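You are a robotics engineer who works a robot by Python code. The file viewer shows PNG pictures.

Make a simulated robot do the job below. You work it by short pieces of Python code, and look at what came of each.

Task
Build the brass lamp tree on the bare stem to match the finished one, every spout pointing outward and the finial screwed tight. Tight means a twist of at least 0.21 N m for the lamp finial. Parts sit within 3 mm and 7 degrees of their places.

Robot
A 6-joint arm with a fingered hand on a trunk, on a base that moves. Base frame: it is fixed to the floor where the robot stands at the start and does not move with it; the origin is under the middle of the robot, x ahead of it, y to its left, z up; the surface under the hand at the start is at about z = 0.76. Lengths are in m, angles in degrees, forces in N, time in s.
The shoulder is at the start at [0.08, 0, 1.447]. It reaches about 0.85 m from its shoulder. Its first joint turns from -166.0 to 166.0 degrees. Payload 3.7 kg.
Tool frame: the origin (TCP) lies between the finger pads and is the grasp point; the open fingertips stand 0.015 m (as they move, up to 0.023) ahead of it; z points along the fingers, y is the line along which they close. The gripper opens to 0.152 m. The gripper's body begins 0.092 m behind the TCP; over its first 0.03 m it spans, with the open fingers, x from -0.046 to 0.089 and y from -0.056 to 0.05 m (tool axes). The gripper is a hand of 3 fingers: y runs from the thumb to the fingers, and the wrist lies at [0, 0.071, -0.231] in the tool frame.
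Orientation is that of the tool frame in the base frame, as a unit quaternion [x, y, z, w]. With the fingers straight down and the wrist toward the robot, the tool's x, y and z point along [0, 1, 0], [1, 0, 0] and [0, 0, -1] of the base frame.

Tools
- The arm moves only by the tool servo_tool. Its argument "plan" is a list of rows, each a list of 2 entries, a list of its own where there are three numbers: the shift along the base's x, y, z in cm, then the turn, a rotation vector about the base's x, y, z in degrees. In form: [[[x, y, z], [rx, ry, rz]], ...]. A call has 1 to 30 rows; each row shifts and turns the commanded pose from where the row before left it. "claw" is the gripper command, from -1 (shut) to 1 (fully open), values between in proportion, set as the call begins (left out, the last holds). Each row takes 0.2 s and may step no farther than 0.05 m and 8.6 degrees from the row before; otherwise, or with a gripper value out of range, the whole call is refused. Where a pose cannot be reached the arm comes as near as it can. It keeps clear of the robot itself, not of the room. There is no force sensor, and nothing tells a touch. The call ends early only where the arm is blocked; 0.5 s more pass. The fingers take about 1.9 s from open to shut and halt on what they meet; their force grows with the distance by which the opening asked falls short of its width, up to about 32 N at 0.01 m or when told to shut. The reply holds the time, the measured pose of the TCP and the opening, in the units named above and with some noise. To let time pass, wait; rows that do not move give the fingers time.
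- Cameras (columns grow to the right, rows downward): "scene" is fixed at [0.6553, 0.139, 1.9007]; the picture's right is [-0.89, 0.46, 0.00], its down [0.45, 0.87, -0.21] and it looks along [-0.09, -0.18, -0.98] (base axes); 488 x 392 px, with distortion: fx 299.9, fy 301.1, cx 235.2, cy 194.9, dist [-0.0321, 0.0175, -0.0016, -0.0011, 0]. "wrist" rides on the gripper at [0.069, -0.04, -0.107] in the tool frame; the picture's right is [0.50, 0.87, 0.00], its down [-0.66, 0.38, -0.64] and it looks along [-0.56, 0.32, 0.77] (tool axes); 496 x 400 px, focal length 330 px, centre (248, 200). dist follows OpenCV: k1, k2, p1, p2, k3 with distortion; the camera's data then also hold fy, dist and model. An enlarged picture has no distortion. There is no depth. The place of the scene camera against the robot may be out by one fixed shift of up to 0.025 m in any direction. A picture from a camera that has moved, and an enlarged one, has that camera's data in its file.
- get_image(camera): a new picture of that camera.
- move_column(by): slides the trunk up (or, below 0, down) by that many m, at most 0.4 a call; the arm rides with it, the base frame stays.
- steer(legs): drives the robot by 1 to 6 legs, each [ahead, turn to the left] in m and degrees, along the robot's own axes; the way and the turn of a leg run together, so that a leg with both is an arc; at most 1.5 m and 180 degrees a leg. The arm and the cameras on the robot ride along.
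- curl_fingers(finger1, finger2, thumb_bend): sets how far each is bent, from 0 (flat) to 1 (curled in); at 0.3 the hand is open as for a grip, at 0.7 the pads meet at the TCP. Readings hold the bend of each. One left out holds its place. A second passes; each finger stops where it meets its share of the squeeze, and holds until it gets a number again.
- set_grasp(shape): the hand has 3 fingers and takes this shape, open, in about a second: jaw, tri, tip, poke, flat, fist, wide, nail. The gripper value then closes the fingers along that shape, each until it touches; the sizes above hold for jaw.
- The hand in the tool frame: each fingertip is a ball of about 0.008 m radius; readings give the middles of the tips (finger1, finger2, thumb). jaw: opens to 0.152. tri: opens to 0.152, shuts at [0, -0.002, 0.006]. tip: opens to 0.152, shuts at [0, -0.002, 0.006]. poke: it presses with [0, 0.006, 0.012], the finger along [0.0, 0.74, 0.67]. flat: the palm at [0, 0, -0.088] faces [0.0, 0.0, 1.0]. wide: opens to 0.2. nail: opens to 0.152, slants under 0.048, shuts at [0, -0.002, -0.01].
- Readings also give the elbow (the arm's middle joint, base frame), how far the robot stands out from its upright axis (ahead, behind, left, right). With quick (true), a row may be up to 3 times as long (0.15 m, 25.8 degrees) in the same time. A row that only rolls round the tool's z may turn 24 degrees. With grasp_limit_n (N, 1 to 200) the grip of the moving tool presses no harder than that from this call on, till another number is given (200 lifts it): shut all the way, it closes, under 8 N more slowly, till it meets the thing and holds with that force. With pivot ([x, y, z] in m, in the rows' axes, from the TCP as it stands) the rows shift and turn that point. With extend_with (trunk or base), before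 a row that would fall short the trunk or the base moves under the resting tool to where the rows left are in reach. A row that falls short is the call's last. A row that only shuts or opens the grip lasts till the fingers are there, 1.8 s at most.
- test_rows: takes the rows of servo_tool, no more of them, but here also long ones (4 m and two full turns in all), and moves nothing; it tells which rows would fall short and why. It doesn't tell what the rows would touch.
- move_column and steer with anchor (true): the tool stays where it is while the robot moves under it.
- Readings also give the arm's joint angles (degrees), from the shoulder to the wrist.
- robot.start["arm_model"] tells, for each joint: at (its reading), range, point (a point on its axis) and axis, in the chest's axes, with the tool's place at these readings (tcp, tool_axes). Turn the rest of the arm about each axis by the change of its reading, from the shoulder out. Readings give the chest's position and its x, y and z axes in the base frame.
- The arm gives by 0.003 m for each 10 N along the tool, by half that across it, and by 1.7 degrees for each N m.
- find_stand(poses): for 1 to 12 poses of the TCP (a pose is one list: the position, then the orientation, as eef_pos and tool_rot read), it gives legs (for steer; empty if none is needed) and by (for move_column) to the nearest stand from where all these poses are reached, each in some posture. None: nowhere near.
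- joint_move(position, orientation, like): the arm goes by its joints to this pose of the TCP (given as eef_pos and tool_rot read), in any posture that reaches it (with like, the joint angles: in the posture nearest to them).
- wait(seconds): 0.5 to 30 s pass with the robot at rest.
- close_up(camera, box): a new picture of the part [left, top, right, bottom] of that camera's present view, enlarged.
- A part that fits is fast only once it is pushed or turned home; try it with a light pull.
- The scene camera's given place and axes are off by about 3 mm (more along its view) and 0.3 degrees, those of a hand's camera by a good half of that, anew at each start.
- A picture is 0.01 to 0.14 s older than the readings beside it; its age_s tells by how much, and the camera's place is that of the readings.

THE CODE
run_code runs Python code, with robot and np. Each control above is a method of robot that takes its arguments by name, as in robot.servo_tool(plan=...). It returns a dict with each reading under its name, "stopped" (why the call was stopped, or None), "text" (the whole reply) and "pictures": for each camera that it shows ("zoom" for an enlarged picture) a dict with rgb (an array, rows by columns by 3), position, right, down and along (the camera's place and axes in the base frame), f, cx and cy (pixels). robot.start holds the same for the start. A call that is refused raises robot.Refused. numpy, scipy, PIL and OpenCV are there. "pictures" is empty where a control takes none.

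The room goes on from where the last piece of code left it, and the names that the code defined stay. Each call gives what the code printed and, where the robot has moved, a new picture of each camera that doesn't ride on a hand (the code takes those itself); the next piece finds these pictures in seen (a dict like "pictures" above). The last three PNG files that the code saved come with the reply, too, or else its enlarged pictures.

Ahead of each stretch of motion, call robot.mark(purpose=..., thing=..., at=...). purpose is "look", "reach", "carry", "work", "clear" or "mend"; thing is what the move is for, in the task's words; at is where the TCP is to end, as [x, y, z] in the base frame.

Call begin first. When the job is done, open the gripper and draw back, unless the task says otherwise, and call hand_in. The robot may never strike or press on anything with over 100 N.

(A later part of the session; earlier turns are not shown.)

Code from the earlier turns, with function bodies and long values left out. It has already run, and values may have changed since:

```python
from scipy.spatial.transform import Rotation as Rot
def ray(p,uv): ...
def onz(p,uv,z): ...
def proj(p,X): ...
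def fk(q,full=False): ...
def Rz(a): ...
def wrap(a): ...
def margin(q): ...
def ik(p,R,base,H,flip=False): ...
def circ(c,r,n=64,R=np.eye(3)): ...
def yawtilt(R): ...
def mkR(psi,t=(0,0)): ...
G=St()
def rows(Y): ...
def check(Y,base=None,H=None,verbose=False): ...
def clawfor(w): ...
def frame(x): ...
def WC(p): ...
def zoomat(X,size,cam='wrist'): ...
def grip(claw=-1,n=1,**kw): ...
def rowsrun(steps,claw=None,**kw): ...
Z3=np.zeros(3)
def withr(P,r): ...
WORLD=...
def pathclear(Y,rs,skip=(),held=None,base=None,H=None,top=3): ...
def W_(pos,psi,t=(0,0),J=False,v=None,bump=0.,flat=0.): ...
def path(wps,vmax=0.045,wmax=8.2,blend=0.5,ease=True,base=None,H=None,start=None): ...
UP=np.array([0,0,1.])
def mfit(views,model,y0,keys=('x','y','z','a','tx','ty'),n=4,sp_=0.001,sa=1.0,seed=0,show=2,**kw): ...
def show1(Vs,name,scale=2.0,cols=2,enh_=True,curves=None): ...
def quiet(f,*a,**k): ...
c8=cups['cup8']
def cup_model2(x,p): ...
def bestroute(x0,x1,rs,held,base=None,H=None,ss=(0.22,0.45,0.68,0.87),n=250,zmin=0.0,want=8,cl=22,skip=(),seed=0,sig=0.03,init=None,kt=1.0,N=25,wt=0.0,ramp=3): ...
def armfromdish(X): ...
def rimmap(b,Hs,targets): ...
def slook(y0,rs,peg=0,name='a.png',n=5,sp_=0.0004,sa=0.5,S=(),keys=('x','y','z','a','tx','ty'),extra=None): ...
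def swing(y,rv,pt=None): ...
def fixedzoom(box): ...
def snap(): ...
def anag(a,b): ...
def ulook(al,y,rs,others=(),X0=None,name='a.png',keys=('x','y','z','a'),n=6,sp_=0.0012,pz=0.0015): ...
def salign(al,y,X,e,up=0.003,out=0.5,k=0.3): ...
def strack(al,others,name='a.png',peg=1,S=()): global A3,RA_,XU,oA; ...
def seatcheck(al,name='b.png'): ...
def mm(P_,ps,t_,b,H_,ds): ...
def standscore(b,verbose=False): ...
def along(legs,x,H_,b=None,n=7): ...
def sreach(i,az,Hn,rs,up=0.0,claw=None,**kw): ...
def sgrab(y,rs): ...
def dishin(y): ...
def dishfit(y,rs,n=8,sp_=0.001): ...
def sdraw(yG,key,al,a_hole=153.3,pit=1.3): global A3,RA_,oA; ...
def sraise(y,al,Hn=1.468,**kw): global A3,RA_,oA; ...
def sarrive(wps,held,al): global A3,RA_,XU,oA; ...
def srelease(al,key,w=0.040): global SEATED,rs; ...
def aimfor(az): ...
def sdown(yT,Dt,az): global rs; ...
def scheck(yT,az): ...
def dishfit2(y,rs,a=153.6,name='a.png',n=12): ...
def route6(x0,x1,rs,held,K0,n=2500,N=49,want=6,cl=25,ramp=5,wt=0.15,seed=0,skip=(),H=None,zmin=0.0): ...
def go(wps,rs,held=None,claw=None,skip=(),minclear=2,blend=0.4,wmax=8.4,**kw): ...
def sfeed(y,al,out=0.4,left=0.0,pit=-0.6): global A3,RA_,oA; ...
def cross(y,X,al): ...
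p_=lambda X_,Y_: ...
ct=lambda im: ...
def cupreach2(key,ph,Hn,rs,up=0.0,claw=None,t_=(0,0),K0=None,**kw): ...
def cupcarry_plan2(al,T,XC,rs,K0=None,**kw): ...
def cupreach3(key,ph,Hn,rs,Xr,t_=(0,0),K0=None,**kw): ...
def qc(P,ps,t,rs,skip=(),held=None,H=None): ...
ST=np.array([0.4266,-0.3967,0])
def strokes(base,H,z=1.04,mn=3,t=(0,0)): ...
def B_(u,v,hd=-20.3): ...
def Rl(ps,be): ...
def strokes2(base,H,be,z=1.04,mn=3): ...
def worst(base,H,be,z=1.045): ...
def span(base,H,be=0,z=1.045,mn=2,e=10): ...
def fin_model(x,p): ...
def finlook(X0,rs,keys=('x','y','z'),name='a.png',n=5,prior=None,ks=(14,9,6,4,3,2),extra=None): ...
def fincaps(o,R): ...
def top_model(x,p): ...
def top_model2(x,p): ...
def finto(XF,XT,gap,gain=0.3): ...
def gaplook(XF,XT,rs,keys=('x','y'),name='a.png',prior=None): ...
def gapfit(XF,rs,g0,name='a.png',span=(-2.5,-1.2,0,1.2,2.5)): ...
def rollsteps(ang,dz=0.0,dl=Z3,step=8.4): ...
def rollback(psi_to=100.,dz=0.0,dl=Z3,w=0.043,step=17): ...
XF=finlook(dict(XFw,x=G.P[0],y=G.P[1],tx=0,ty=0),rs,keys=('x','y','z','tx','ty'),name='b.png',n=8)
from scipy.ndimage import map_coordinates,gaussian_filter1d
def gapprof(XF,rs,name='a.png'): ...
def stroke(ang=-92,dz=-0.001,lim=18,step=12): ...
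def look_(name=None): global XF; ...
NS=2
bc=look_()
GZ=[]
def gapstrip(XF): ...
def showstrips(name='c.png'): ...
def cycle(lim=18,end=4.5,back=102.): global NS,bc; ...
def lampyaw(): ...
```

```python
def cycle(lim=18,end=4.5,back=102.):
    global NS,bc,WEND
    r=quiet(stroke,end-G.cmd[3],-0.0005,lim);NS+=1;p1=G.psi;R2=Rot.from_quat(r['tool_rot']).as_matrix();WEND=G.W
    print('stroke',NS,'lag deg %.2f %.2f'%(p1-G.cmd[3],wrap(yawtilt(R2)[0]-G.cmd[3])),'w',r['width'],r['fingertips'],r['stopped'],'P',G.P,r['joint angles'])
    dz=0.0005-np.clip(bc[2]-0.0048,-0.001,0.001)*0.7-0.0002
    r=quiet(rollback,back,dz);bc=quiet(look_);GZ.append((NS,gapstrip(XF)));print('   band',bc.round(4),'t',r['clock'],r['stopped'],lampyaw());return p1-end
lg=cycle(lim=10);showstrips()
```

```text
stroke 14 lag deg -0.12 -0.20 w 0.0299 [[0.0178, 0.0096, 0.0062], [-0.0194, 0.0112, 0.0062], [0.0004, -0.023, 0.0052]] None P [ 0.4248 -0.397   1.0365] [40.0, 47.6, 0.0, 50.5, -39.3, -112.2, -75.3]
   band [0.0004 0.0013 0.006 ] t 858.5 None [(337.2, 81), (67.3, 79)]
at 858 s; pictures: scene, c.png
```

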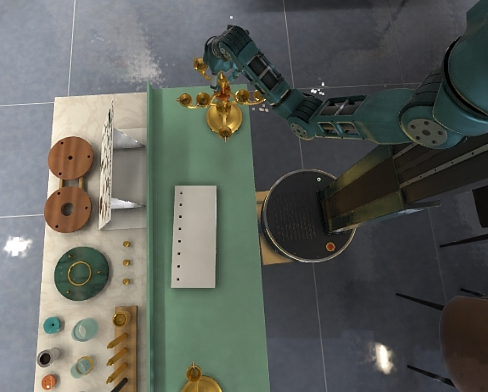

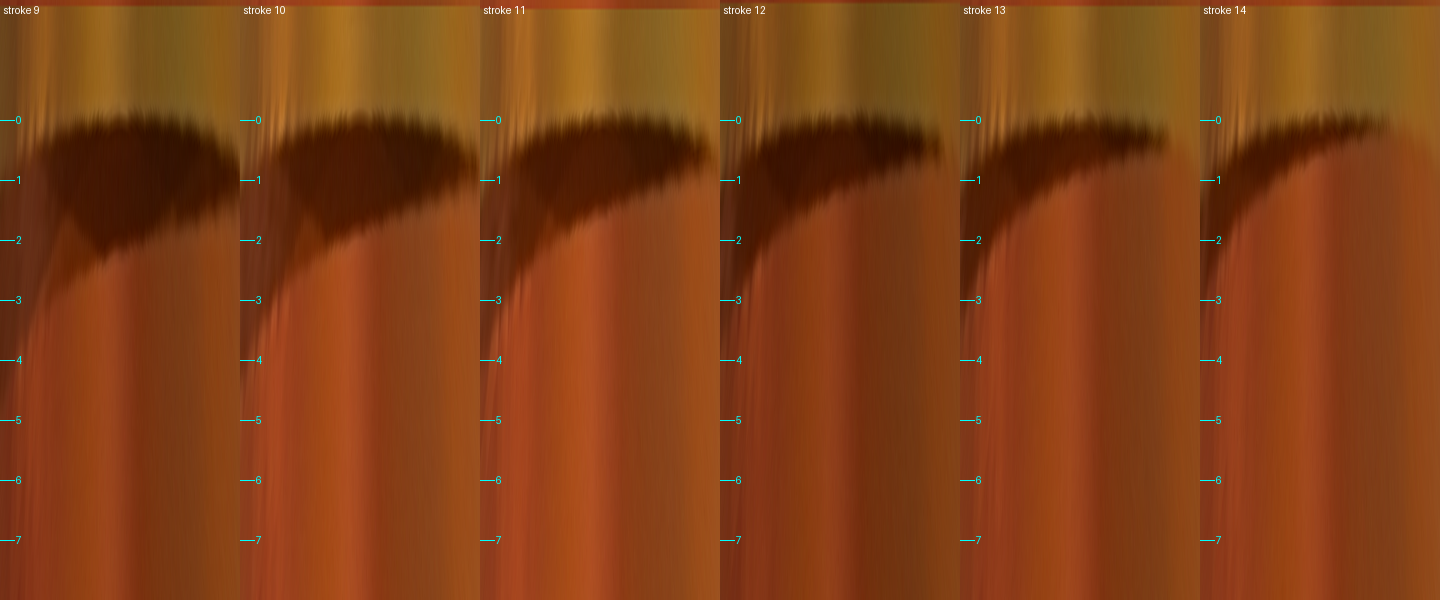

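```python
W14=WEND
r=stroke(4.5-G.cmd[3],-0.0005,10);NS+=1;R2=Rot.from_quat(r['tool_rot']).as_matrix()
print('stroke',NS,'lag deg %.2f %.2f'%(G.psi-G.cmd[3],wrap(yawtilt(R2)[0]-G.cmd[3])),'w',r['width'],r['fingertips'],r['stopped'],r['joint angles'])
rs=[0.025]*3;bc=look_();Z=zoomat(frame(XF)[0]+UP*0.008,0.05);show1([Z,WC(G.W),WC(W14),WC(G.W)],'a.png',curves=[[],[],[],[]],scale=1.5)
```

```text
t=861.4 P=[ 0.4255 -0.3974  1.037 ] psi=4.2 tilt=[0.  0.1] w=0.0262 H=1.469 q=[40, 48, 0, 50, -39, -112, -75]
  cmd [ 0.4244 -0.3966  1.0365  4.5     0.      0.    ] lag mm [ 0.5 -0.7  0.3]
stroke 15 lag deg -0.27 -0.04 w 0.0262 [[0.0192, 0.0115, 0.0051], [-0.0193, 0.0108, 0.0066], [0.0008, -0.0211, 0.006]] None [40.2, 48.0, 0.0, 49.6, -39.0, -112.0, -75.2]
   60 {'x': 0.4271, 'y': -0.397, 'z': 1.0049}
   57 {'x': 0.4272, 'y': -0.397, 'z': 1.0049}
band centre in tool [0.0003 0.0017 0.0046] foot [0.0003 0.0017 0.0321] axis [-0.     0.003  1.   ] [[0.0192, 0.0115, 0.0051], [-0.0193, 0.0108, 0.0066], [0.0008, -0.0211, 0.006]]
at 861 s; pictures: scene, a.png
```

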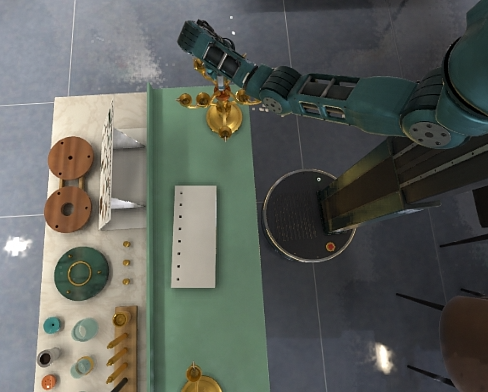

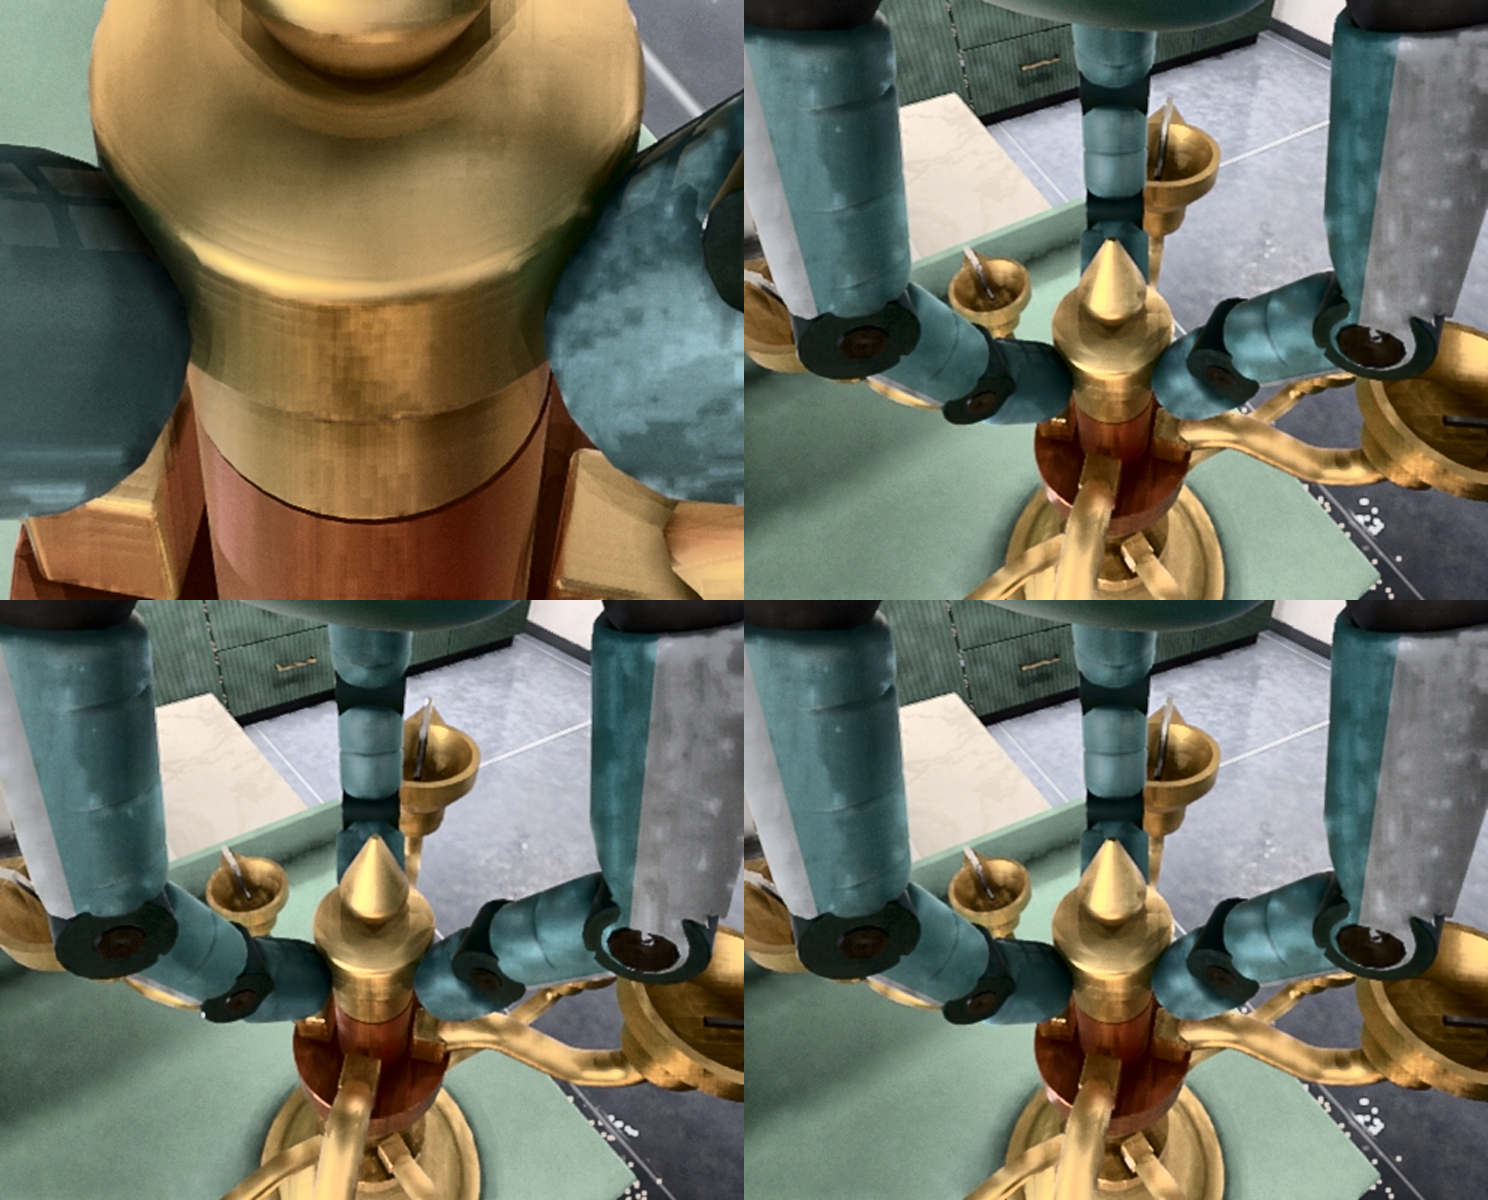

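```python
W15=G.W
r=quiet(rollback,102.,0.0003,np.array([0.0006,0,0]));rs=[0.029]*3;bc=quiet(look_);GZ.append((NS,gapstrip(XF)));print('   band',bc.round(4),'t',r['clock'],r['stopped'],lampyaw());showstrips()
```

```text
band [0.0007 0.001  0.0046] t 864.3 None [(337.2, 81), (67.3, 72)]
at 864 s; pictures: scene, c.png
```

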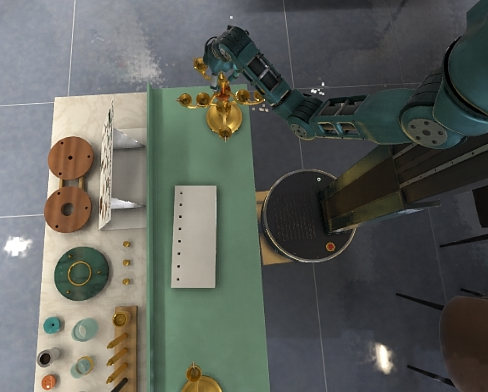

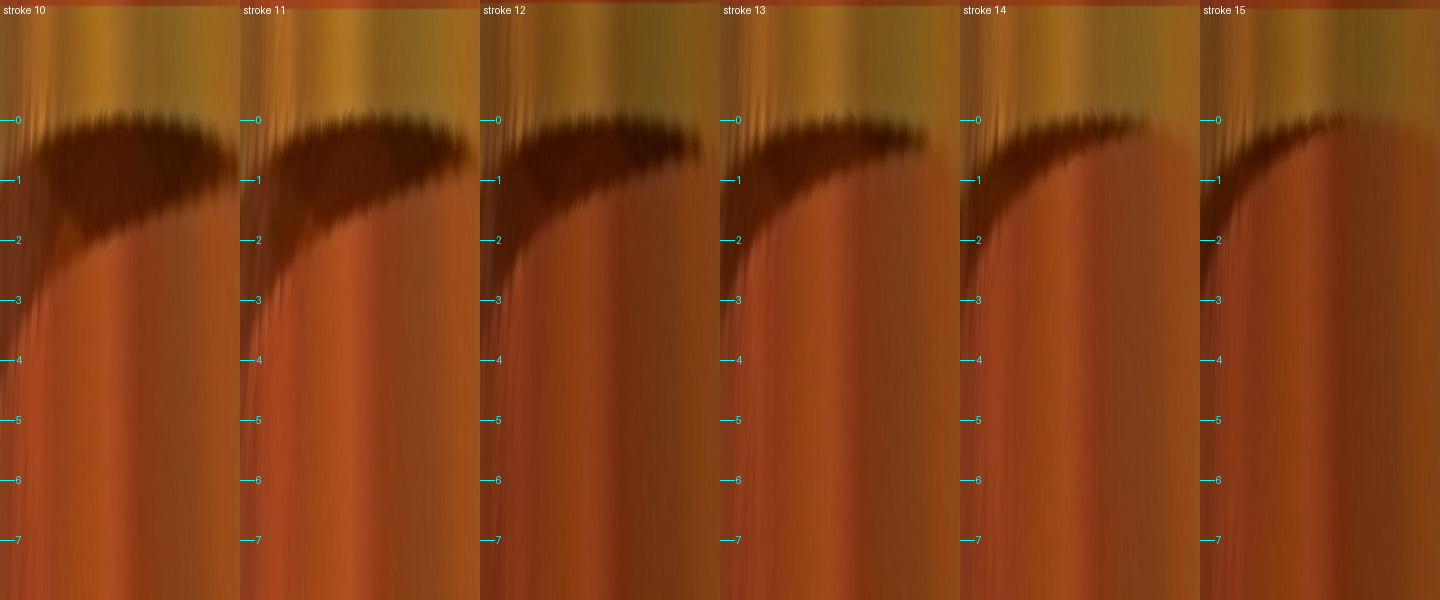

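```python
def windup(r):
    R2=Rot.from_quat(r['tool_rot']).as_matrix();q=np.array(r['joint angles']);R3=Rz(G.base[2])@fk(q)[1]
    v=[G.psi-G.cmd[3],wrap(yawtilt(R2)[0]-G.cmd[3]),wrap(yawtilt(R3)[0]-G.cmd[3])];print('psi cmd %.1f wind-up'%G.cmd[3],np.round(v,2),'w',r['width'],r['fingertips'],r['stopped']);return float(np.mean(v[:2]))
print('open hand:');windup(r)
robot.mark(purpose='work',thing='finial',at=[float(v) for v in G.cmd[:3]])
r=quiet(stroke,-28,-0.0002,18,8.4);wu=windup(r);print(lampyaw())
for i in range(2):
    if wu>0.35: break
    r=quiet(rowsrun,rollsteps(-28,-0.0001));wu=windup(r);print(lampyaw())
show1([WC(G.W)],'a.png',curves=[[]],scale=2)
```

```text
open hand:
psi cmd 102.0 wind-up [0.33 0.29 0.3 ] w 0.0436 [[0.0259, 0.0146, 0.0072], [-0.0251, 0.0149, 0.0052], [-0.0005, -0.0302, 0.0064]] None
psi cmd 74.0 wind-up [0.03 0.02 0.15] w 0.03 [[0.0177, 0.0112, 0.0048], [-0.0177, 0.0105, 0.0052], [0.0002, -0.0211, 0.0056]] None
[(337.2, 80), (67.3, 75)]
psi cmd 46.0 wind-up [0.3  0.31 0.29] w 0.0299 [[0.0177, 0.0112, 0.0048], [-0.0177, 0.0105, 0.0052], [0.0002, -0.0211, 0.0056]] None
[(337.1, 77), (67.3, 71)]
psi cmd 18.0 wind-up [0.37 0.39 0.35] w 0.0296 [[0.0177, 0.0112, 0.0048], [-0.0177, 0.0105, 0.0052], [0.0002, -0.0211, 0.0056]] None
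[(337.1, 79), (67.3, 72)]
at 870 s; pictures: scene, a.png
```

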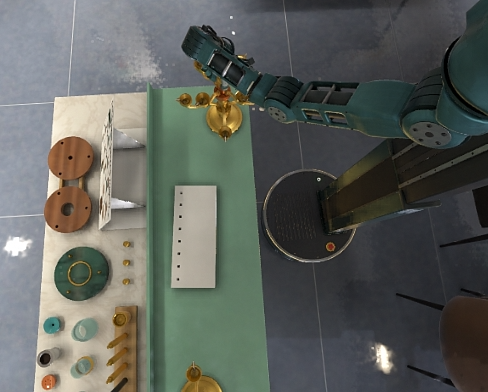

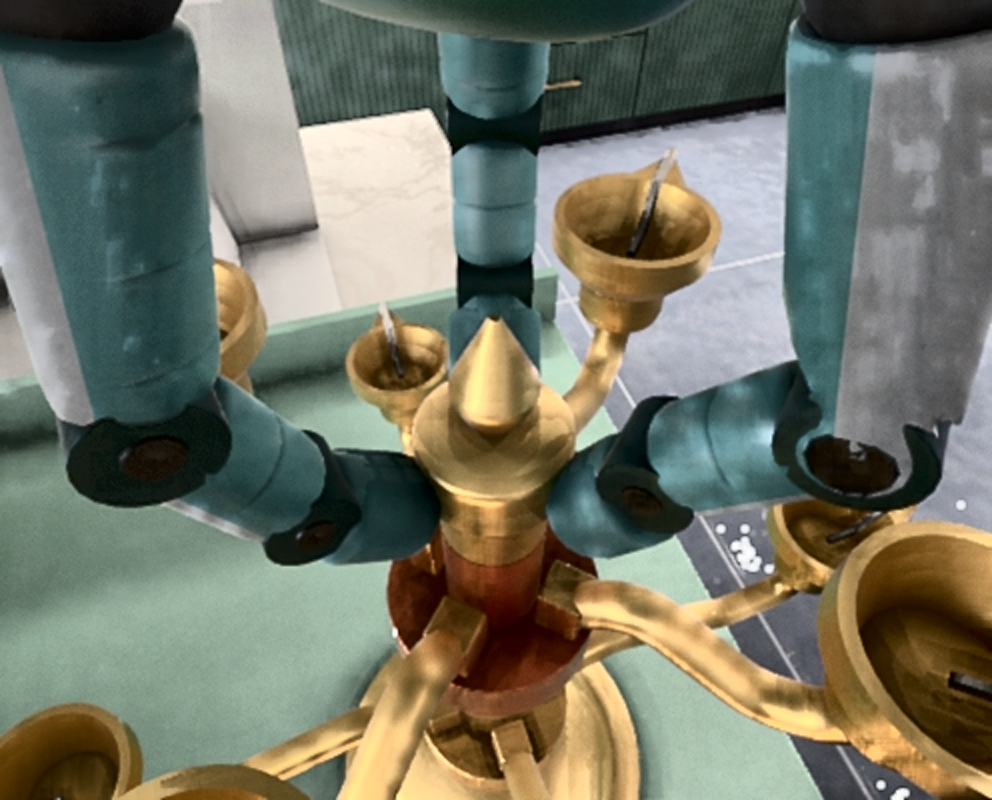

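```python
r=quiet(rowsrun,[(Z3,Z3)]+rollsteps(-13,0,Z3,3.5),claw=-1,grasp_limit_n=200);wu=windup(r);print(lampyaw(),r['joint angles'])
rs=[0.025]*3;bc=look_();Z=zoomat(frame(XF)[0]+UP*0.008,0.05);show1([Z,WC(G.W)],'a.png',curves=[[],[]],scale=1.5)
import cv2
def rotdiff(Wa,Wb):
    """turn of the camera between two pictures, from far background features (deg about the vertical)"""
    ga,gb=[cv2.cvtColor(w['rgb'],cv2.COLOR_RGB2GRAY) for w in (Wa,Wb)];mask=np.zeros_like(ga);mask[255:385,100:215]=255;mask[300:385,280:385]=255
    p=cv2.goodFeaturesToTrack(ga,80,0.02,5,mask=mask);q,st,_=cv2.calcOpticalFlowPyrLK(ga,gb,p,None,winSize=(21,21));p,q=p[st[:,0]==1,0],q[st[:,0]==1,0]
    C=WC(Wa);az=lambda u: np.degrees(np.arctan2(*ray(C,u)[1][1::-1]));d=np.array([wrap(az(a)-az(b)) for a,b in zip(p,q)]);return round(float(np.median(d)),2),len(d),round(float(np.std(d)),2)
print('stroke 14->15',rotdiff(W14,W15),' 15->now (0.5 by command)',rotdiff(W15,G.W),' 14->now',rotdiff(W14,G.W))
```

```text
psi cmd 5.0 wind-up [0.58 0.59 0.57] w 0.0296 [[0.0184, 0.0099, 0.005], [-0.0185, 0.0098, 0.005], [0.0002, -0.0211, 0.0056]] None
[(337.2, 76), (67.3, 75)] [39.9, 47.5, 0.0, 50.3, -39.4, -111.4, -76.1]
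   60 {'x': 0.4271, 'y': -0.3969, 'z': 1.0054}
   59 {'x': 0.4271, 'y': -0.3969, 'z': 1.0054}
band centre in tool [0.0004 0.001  0.0039] foot [0.0005 0.0011 0.0314] axis [0.003 0.004 1.   ] [[0.0184, 0.0099, 0.005], [-0.0185, 0.0098, 0.005], [0.0002, -0.0211, 0.0056]]
stroke 14->15 (-0.03, 74, 5.8)  15->now (0.5 by command) (1.19, 62, 2.04)  14->now (1.2, 71, 5.65)
at 871 s; pictures: scene, a.png
```

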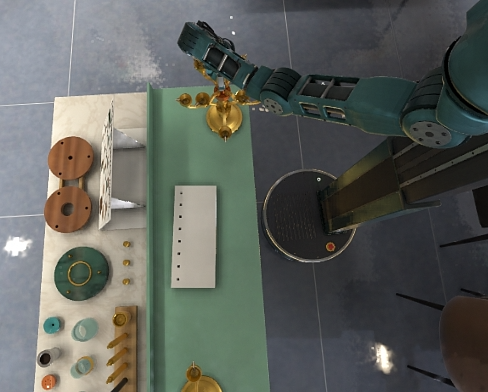

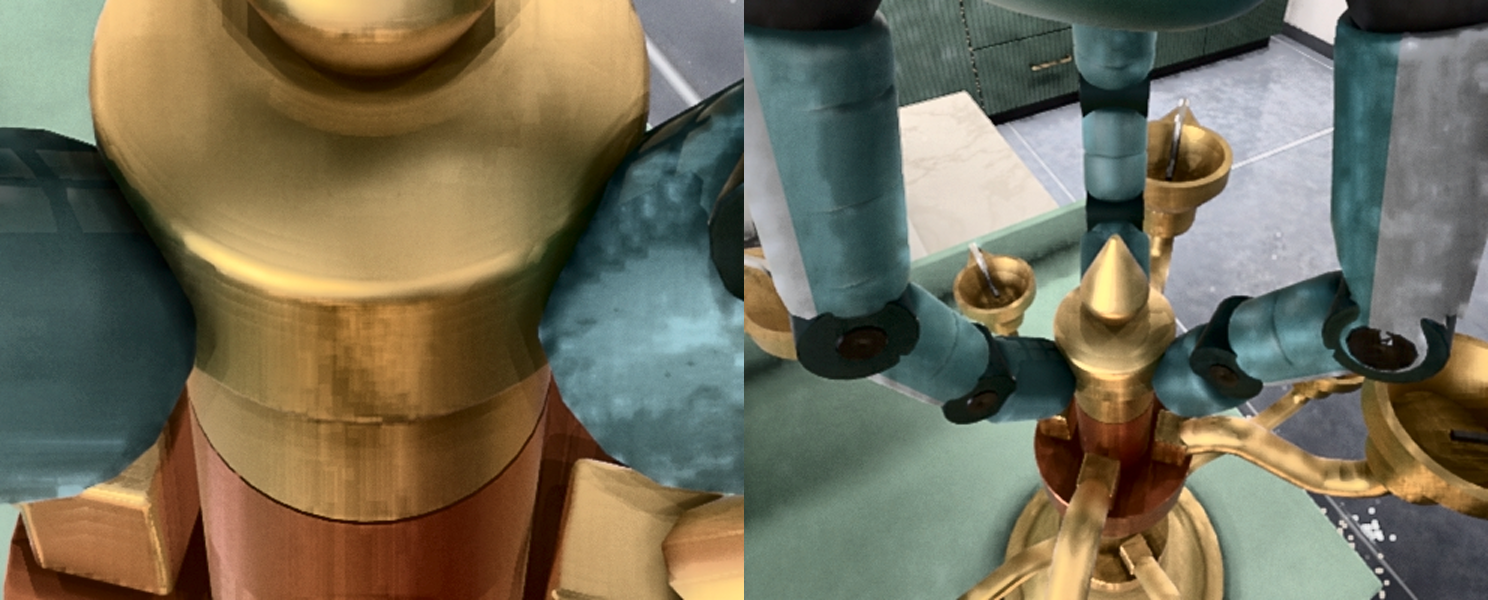

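```python
Wt=G.W;qt=np.array(r['joint angles'])
robot.mark(purpose='clear',thing='finial',at=[float(v) for v in G.cmd[:3]+UP*0.06])
r=grip(clawfor(0.056));rs=[0.036]*3;windup(r)
print('spring-back',rotdiff(Wt,G.W),(np.array(r['joint angles'])-qt).round(1),lampyaw())
bc=look_();Z=zoomat(frame(XF)[0]+UP*0.008,0.05);show1([Z,WC(G.W)],'a.png',curves=[[],[]],scale=1.5)
```

```text
t=872.6 P=[ 0.4277 -0.3968  1.0367] psi=5.2 tilt=[-0.3  0.2] w=0.0558 H=1.470 q=[40, 48, 0, 50, -39, -112, -76]
tips [[0.0311, 0.0176, 0.0065], [-0.0307, 0.0176, 0.0065], [0.0001, -0.0371, 0.0055]] bend [0.55, 0.56, 0.55]
psi cmd 5.0 wind-up [0.16 0.27 0.21] w 0.0558 [[0.0311, 0.0176, 0.0065], [-0.0307, 0.0176, 0.0065], [0.0001, -0.0371, 0.0055]] None
spring-back (-0.1, 65, 7.7) [-0.1  0.2  0.  -0.1  0.1 -0.3  0.4] [(337.1, 78), (67.3, 70)]
   75 {'x': 0.4271, 'y': -0.3965, 'z': 1.0046}
   75 {'x': 0.4271, 'y': -0.3965, 'z': 1.0046}
band centre in tool [ 0.0003 -0.0005  0.0046] foot [ 0.0005 -0.0004  0.0321] axis [0.005 0.003 1.   ] [[0.0311, 0.0176, 0.0065], [-0.0307, 0.0176, 0.0065], [0.0001, -0.0371, 0.0055]]
at 873 s; pictures: scene, a.png
```

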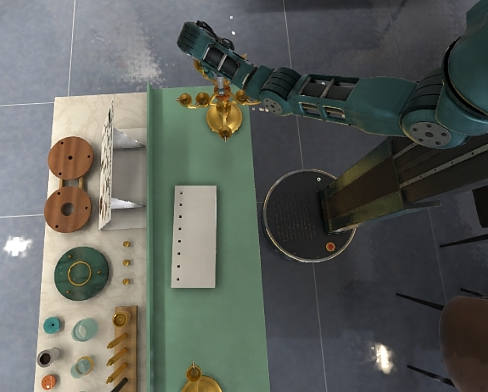

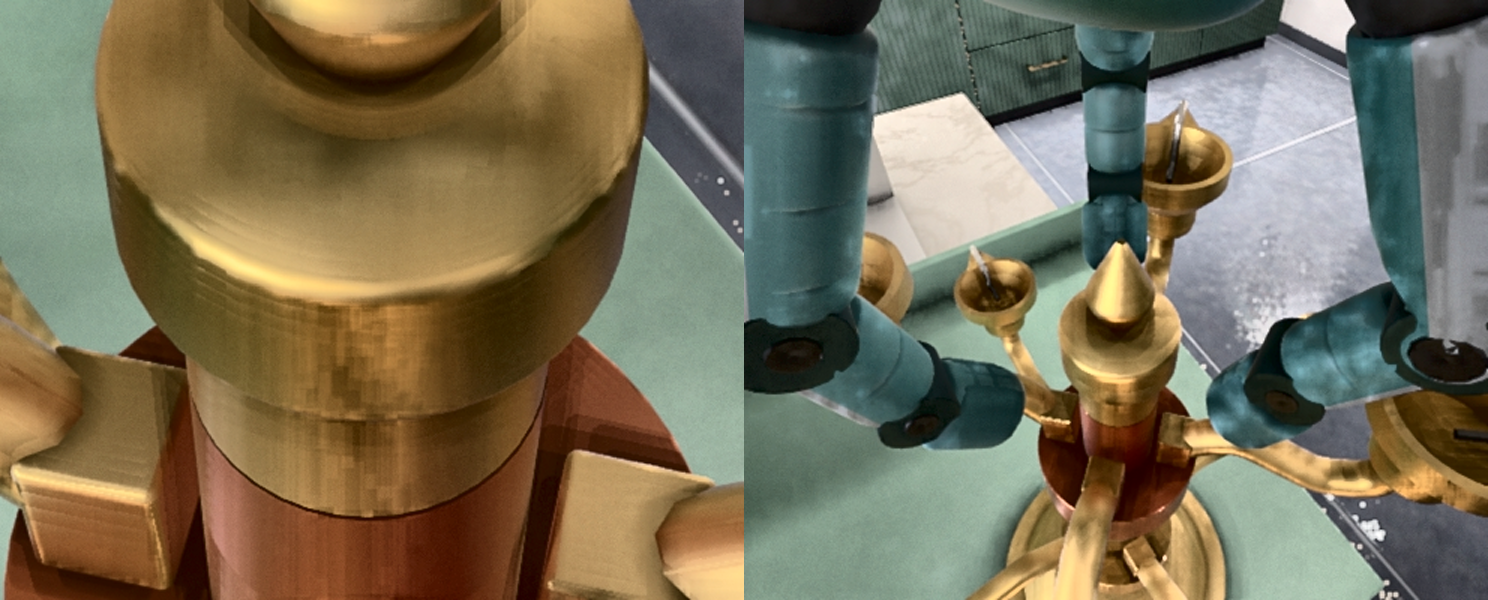

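```python
robot.mark(purpose='work',thing='finial',at=[float(v) for v in G.cmd[:3]])
r=quiet(rollback,70.,0.0,Z3,0.045);rs=[0.030]*3;print('open hand:');windup(r)
r=quiet(stroke,-20,0,200,6);wu=windup(r);print(lampyaw())
for i in range(2):
    if wu>0.95 or abs(lampyaw()[0][0]-337.1)>0.8: break
    r=quiet(rowsrun,rollsteps(-18,0,Z3,6));wu=windup(r);print(lampyaw())
rs=[0.025]*3;bc=look_();Z=zoomat(frame(XF)[0]+UP*0.008,0.05);show1([Z,WC(G.W)],'a.png',curves=[[],[]],scale=1.5)
```

```text
open hand:
psi cmd 70.0 wind-up [ 0.07  0.08 -0.07] w 0.0446 [[0.0254, 0.0152, 0.006], [-0.027, 0.0146, 0.0056], [0.0, -0.0307, 0.0055]] None
psi cmd 50.0 wind-up [0.96 0.99 0.98] w 0.0273 [[0.0177, 0.0111, 0.0057], [-0.0171, 0.0095, 0.0058], [-0.0002, -0.0209, 0.0059]] None
[(337.2, 76), (67.3, 69)]
   46 {'x': 0.4254, 'y': -0.3973, 'z': 1.0039}
   45 {'x': 0.4256, 'y': -0.3973, 'z': 1.0036}
band centre in tool [0.0013 0.0001 0.0044] foot [0.0014 0.0004 0.0319] axis [0.004 0.008 1.   ] [[0.0177, 0.0111, 0.0057], [-0.0171, 0.0095, 0.0058], [-0.0002, -0.0209, 0.0059]]
at 877 s; pictures: scene, a.png
```

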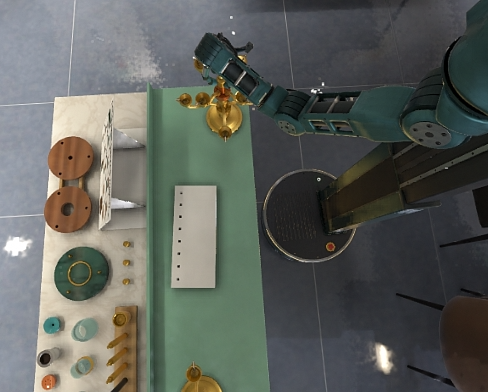

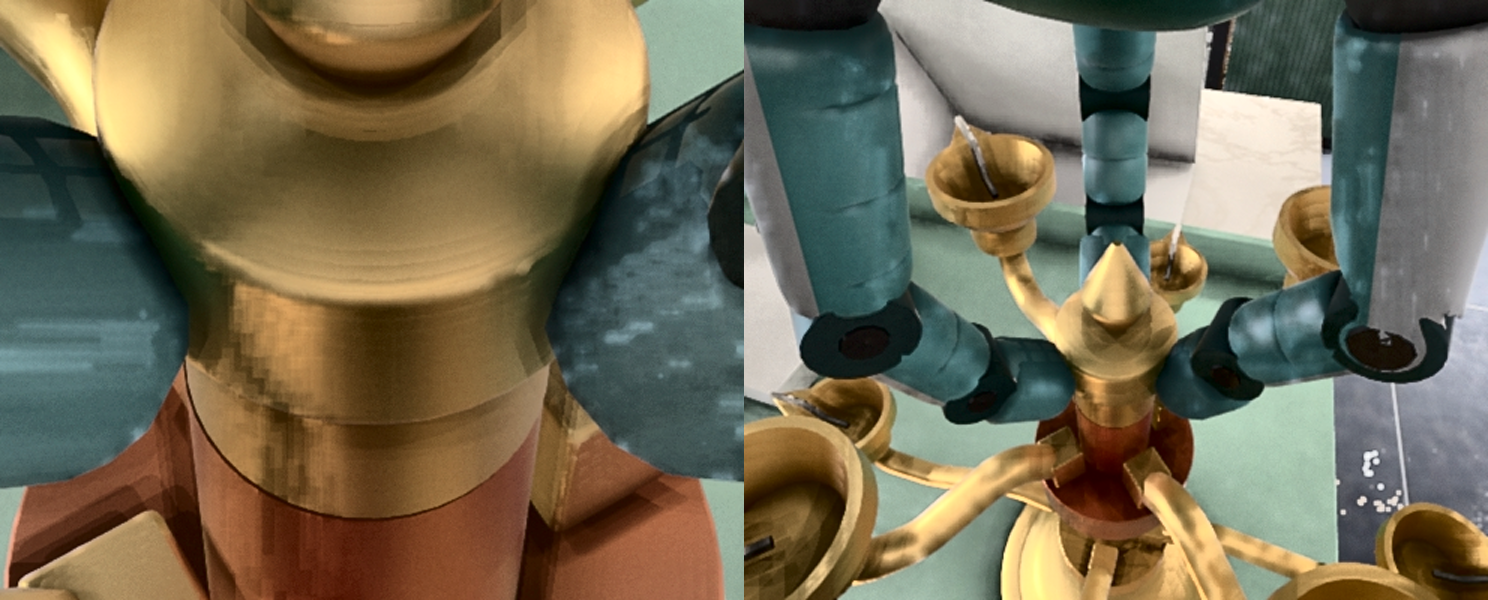

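```python
Wt=G.W;qt=np.array(r['joint angles']);wt_=wu
robot.mark(purpose='clear',thing='finial',at=[0.47,-0.17,1.10])
r=grip(clawfor(0.060));rs=[0.038]*3;w2=windup(r);print('spring-back by readings %.2f'%(wt_-w2),(np.array(r['joint angles'])-qt).round(1),lampyaw())
o=np.array([0.4266,-0.3967,1.005]);WORLD['finialOn']=np.concatenate([withr(circ(o+UP*z,r_,16),0.002) for z,r_ in ((0.003,0.011),(0.012,0.011),(0.023,0.0145),(0.032,0.0145),(0.048,0.007),(0.056,0.003),(0.063,0.0005))])
for Pe in ((0.47,-0.17,1.10),(0.50,-0.15,1.09),(0.52,-0.13,1.08)):
    for ps in (50,60,70):
        q=ik(np.array(Pe),mkR(ps),G.base,G.H);print(Pe,ps,round(margin(q)),qc(np.array(Pe),ps,(0,0),[0.06]*3))
print([round(margin(ik(G.cmd[:3]+UP*d,mkR(50),G.base,G.H))) for d in (0.03,0.06,0.08,0.1)])
```

```text
t=878.9 P=[ 0.427  -0.3974  1.0346] psi=50.0 tilt=[-0.6  0. ] w=0.0595 H=1.470 q=[40, 35, 0, 74, -38, -92, -117]
tips [[0.0327, 0.0192, 0.0062], [-0.0329, 0.0191, 0.0059], [0.0011, -0.0382, 0.0063]] bend [0.54, 0.54, 0.55]
psi cmd 50.0 wind-up [-0.02  0.01 -0.09] w 0.0595 [[0.0327, 0.0192, 0.0062], [-0.0329, 0.0191, 0.0059], [0.0011, -0.0382, 0.0063]] None
spring-back by readings 0.98 [-0.1  0.1  0.  -0.5 -0.3 -0.4  1.1] [(337.1, 71), (67.3, 72)]
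(0.47, -0.17, 1.1) 50 -13 (397.0, 'wall', 'f2t')
(0.47, -0.17, 1.1) 60 -8 (399.4, 'wall', 'f2t')
(0.47, -0.17, 1.1) 70 -4 (403.0, 'wall', 'f2t')
(0.5, -0.15, 1.09) 50 -14 (376.1, 'wall', 'f2t')
(0.5, -0.15, 1.09) 60 -9 (378.4, 'wall', 'f2t')
(0.5, -0.15, 1.09) 70 -4 (381.9, 'wall', 'f2t')
(0.52, -0.13, 1.08) 50 -14 (361.7, 'wall', 'f2t')
(0.52, -0.13, 1.08) 60 -10 (364.0, 'wall', 'f2t')
(0.52, -0.13, 1.08) 70 -5 (367.5, 'wall', 'f2t')
[18, 14, 11, 9]
at 879 s; pictures: scene, 2563_zoom.png, 2564_zoom.png
```

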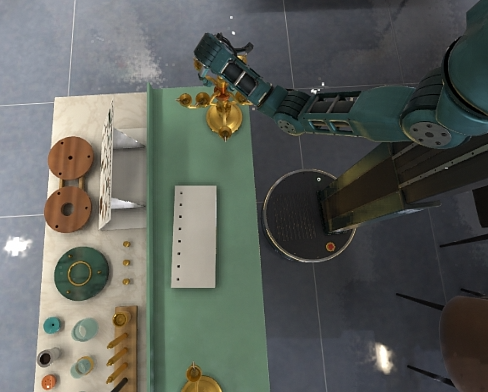

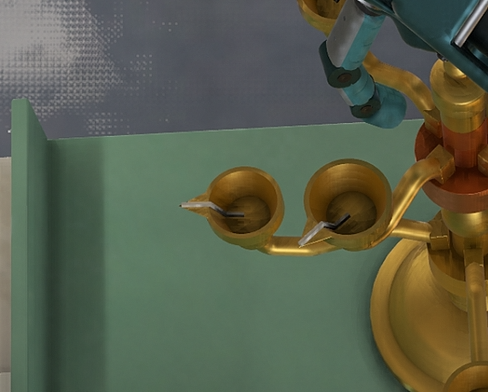

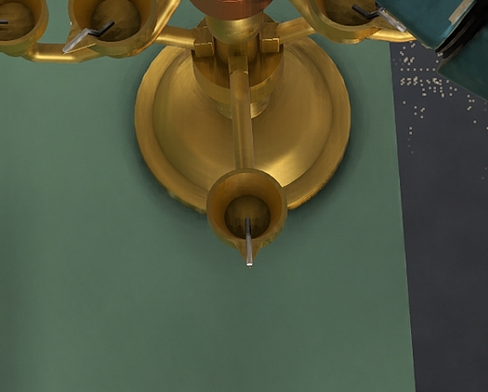

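```python
wps=[W_(G.cmd[:3]+UP*0.012,50,(0,0),v=0.012),W_(G.cmd[:3]+UP*0.072,54,(0,0),v=0.03)]
go(wps,rs,minclear=2)
show1([WC(G.W)],'a.png',curves=[[]],scale=2)
x1=np.r_[0.545,-0.10,0.99,75,0,0];rsO=[0.084]*3;print(round(margin(ik(x1[:3],mkR(75),G.base,G.H))))
wps=bestroute(G.cmd,x1,rsO,None,n=600,cl=40,want=7,wt=0.15,ramp=3,N=37)
Y=path(wps,start=G.cmd,wmax=8.4,blend=0.4);check(Y);pathclear(Y,rsO,top=4);pathclear(Y,rs,top=4);pathclear(Y,[0.06]*3,top=4);print(Y.round(3));print(robot.test_rows(plan=rows(Y))['text'].split('\n')[0])
```

```text
rows 5 min margin 14.1 end margin 14.1 max joint step 4.1 max tilt 0.0
  clear mm [(12.1, 'finialOn', 'f2t', 1), (15.5, 'C112', 'f1d', 1), (23.0, 'C202', 'thd', 1)]
  steps 8.4 0.045
t=880.3 P=[ 0.4271 -0.3949  1.1075] psi=54.1 tilt=[-0.4 -0.2] w=0.0597 H=1.470 q=[40, 39, 0, 84, -37, -101, -129]
  lag mm/deg [ 1.9  1.9 -0.7] [ 0.19 -0.37 -0.08]
8
route margin 6.8 clear 40.1 length 0.368 turn 21 lean share 0.84 ['u 0.0132 v 0.0420 z 1.1196', 'u 0.0365 v 0.0909 z 1.1160', 'u 0.0027 v 0.1957 z 1.0563', 'u 0.0028 v 0.2616 z 1.0196']
rows 10 min margin 6.8 end margin 8.2 max joint step 5.7 max tilt 0.5
  clear mm [(35.4, 'finialOn', 'tht', 3), (39.6, 'C22', 'tht', 5), (54.8, 'C112', 'tht', 6), (65.6, 'S22', 'tht', 5)]
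  clear mm [(32.0, 'finialOn', 'tht', 2), (54.5, 'C22', 'tht', 5), (80.1, 'S22', 'tht', 4), (317.9, 'wall', 'f2d', 10)]
  clear mm [(35.7, 'finialOn', 'tht', 2), (46.7, 'C22', 'tht', 5), (63.8, 'C112', 'f1t', 1), (72.7, 'S22', 'tht', 5)]
[[ 0.426 -0.396  1.108 54.068 -0.128 -0.029]
 [ 0.439 -0.381  1.115 56.253  0.041 -0.141]
 [ 0.47  -0.353  1.119 60.315  0.302 -0.258]
 [ 0.495 -0.321  1.112 63.738  0.429 -0.258]
 [ 0.5   -0.284  1.095 65.645  0.454 -0.23 ]
 [ 0.503 -0.248  1.074 67.043  0.446 -0.198]
 [ 0.509 -0.212  1.052 68.755  0.406 -0.153]
 [ 0.523 -0.179  1.032 70.943  0.31  -0.093]
 [ 0.535 -0.144  1.012 72.976  0.175 -0.041]
 [ 0.542 -0.115  0.997 74.354  0.058 -0.011]
 [ 0.545 -0.1    0.99  75.003 -0.002  0.001]]
every row is in reach
at 880 s; pictures: scene, a.png
```

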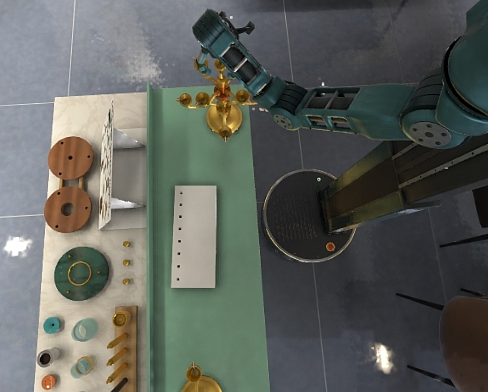

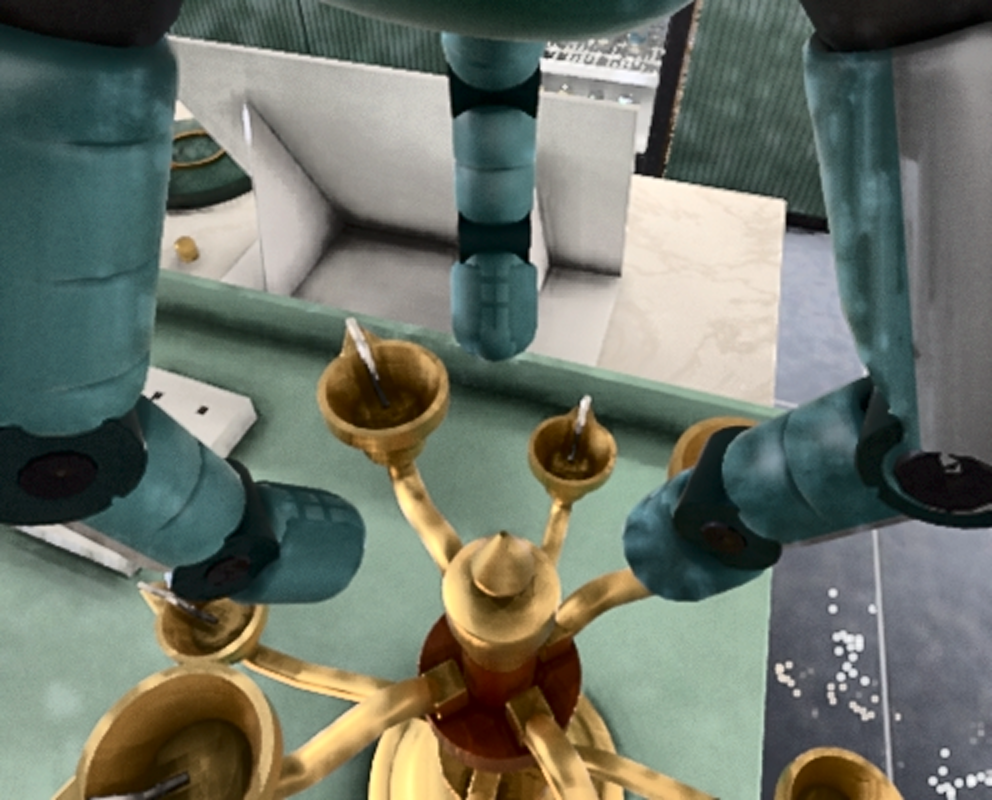

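```python
robot.mark(purpose='clear',thing='finial',at=[0.545,-0.10,0.99])
go(wps,rsO,claw=1.0)
Za=zoomat(np.array([0.4266,-0.3967,0.94]),0.46,'scene');Zb=zoomat(np.array([0.963,0.512,0.94]),0.46,'scene')
show1([Za],'a.png',curves=[[]],scale=2);show1([Zb],'b.png',curves=[[]],scale=2)
for al in (67,157,247,337,22,112,202,292):
    k='C%d'%al;c0=WORLD[k][:36,:3].mean(0)+UP*0.002;X0=dict(c8,x=c0[0],y=c0[1],z=c0[2],a=al,tx=0,ty=0,band=0.009)
    Z=zoomat(c0,0.09,'scene');X=mfit([Z],cup_model2,X0,keys=('x','y','a'),n=6,sp_=0.001,sa=2,ks=(16,10,6,4,3,2),show=0)
    d=np.array([X['x'],X['y']])-ST[:2];az=np.degrees(np.arctan2(d[1],d[0]))%360
    print(k,'r %.1f mm  bearing %.1f  spout minus bearing %.1f  z %.4f score %.0f'%(np.linalg.norm(d)*1e3,az,wrap(X['a']-az),c0[2],X['sc']))
```

```text
rows 10 min margin 6.8 end margin 8.2 max joint step 5.7 max tilt 0.5
  clear mm [(35.4, 'finialOn', 'tht', 3), (39.6, 'C22', 'tht', 5), (54.8, 'C112', 'tht', 6)]
  steps 8.4 0.045
t=882.8 P=[ 0.5438 -0.1002  0.9906] psi=74.9 tilt=[-0.1  0.1] w=0.152 H=1.470 q=[-2, 11, 0, 104, -42, -107, -109]
  lag mm/deg [-1.7  0.2  0.9] [-0.07 -0.1   0.13]
C67 r 137.4 mm  bearing 67.3  spout minus bearing -0.7  z 0.9263 score 85
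C157 r 137.0 mm  bearing 157.6  spout minus bearing -1.0  z 0.9243 score 82
C247 r 137.5 mm  bearing 247.3  spout minus bearing -1.7  z 0.9243 score 64
C337 r 136.3 mm  bearing 337.1  spout minus bearing 0.6  z 0.9243 score 72
C22 r 90.9 mm  bearing 22.0  spout minus bearing -1.3  z 1.0322 score 85
C112 r 91.0 mm  bearing 112.7  spout minus bearing -10.0  z 1.0322 score 73
C202 r 92.4 mm  bearing 202.3  spout minus bearing 0.4  z 1.0322 score 69
C292 r 92.0 mm  bearing 291.6  spout minus bearing 1.7  z 1.0322 score 74
at 883 s; pictures: scene, a.png, b.png
```

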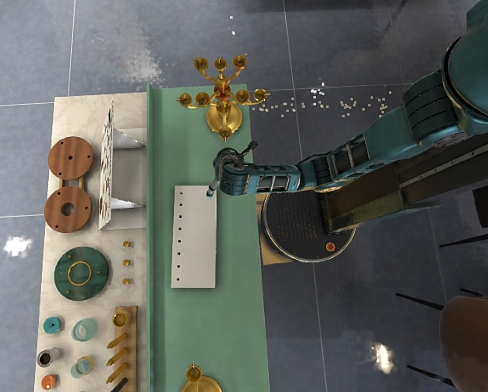

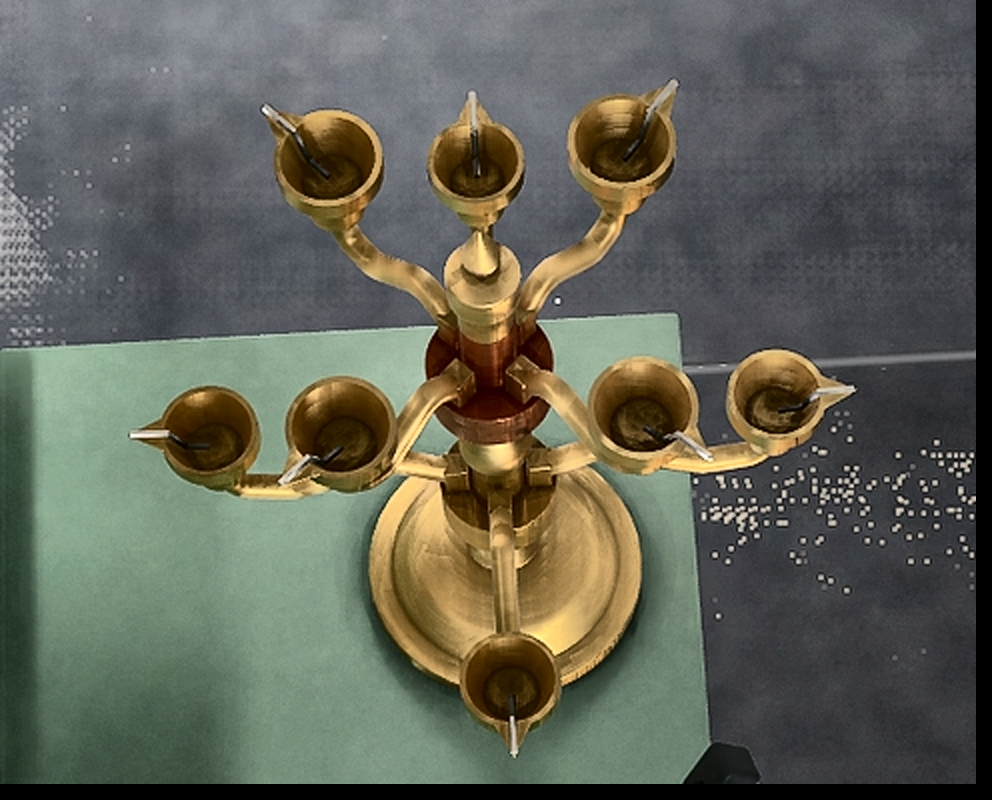

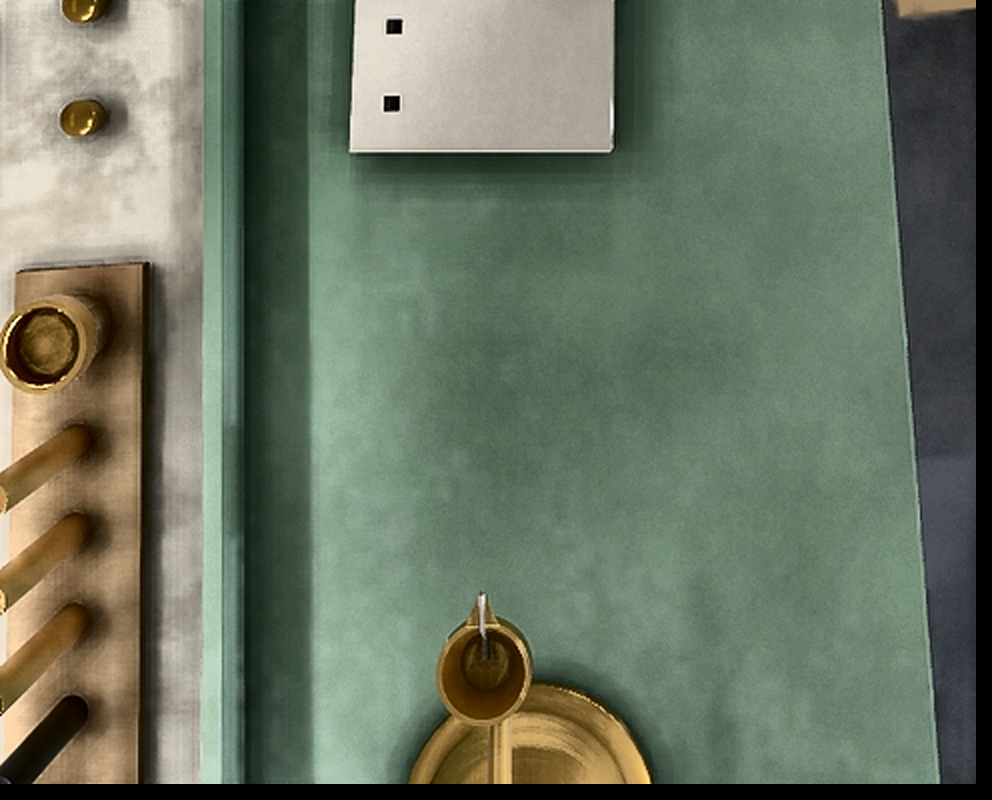

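```python
c0=WORLD['C112'][:36,:3].mean(0)+UP*0.002;Z=zoomat(c0,0.09,'scene');X0=dict(c8,x=c0[0],y=c0[1],z=c0[2],a=112.5,tx=0,ty=0,band=0.009)
X=mfit([Z],cup_model2,X0,keys=('x','y'),n=4,sp_=0.0006,ks=(8,5,3,2),show=1)
I=Z['rgb'].astype(float);white=(I.min(2)>120)&((I.max(2)-I.min(2))<35);vv,uu=np.nonzero(white)
Pw=np.array([onz(Z,np.array([u,v],float),c0[2]+0.002) for u,v in zip(uu,vv)]);d=Pw[:,:2]-[X['x'],X['y']];rr=np.linalg.norm(d,axis=1);m=(rr>0.028)&(rr<0.042)
print('white wick bearing from the cup centre',np.median(np.degrees(np.arctan2(d[m,1],d[m,0]))).round(1),m.sum())
from PIL import Image,ImageDraw
c=proj(Z,c0)[0];im=Image.fromarray(Z['rgb']).resize((488*5,392*5),Image.BICUBIC);D=ImageDraw.Draw(im)
for cv in cup_model2(X,Z): D.line([tuple((p+0.5)*5) for p in proj(Z,cv)],fill=(255,0,255))
im.crop((int(c[0]*5-450),int(c[1]*5-350),int(c[0]*5+550),int(c[1]*5+450))).save('a.png')
show1([WC(G.W)],'b.png',curves=[[]],scale=2)
```

```text
71 {'x': 0.3915, 'y': -0.3128}
white wick bearing from the cup centre 110.8 27
at 883 s; pictures: a.png, b.png
```

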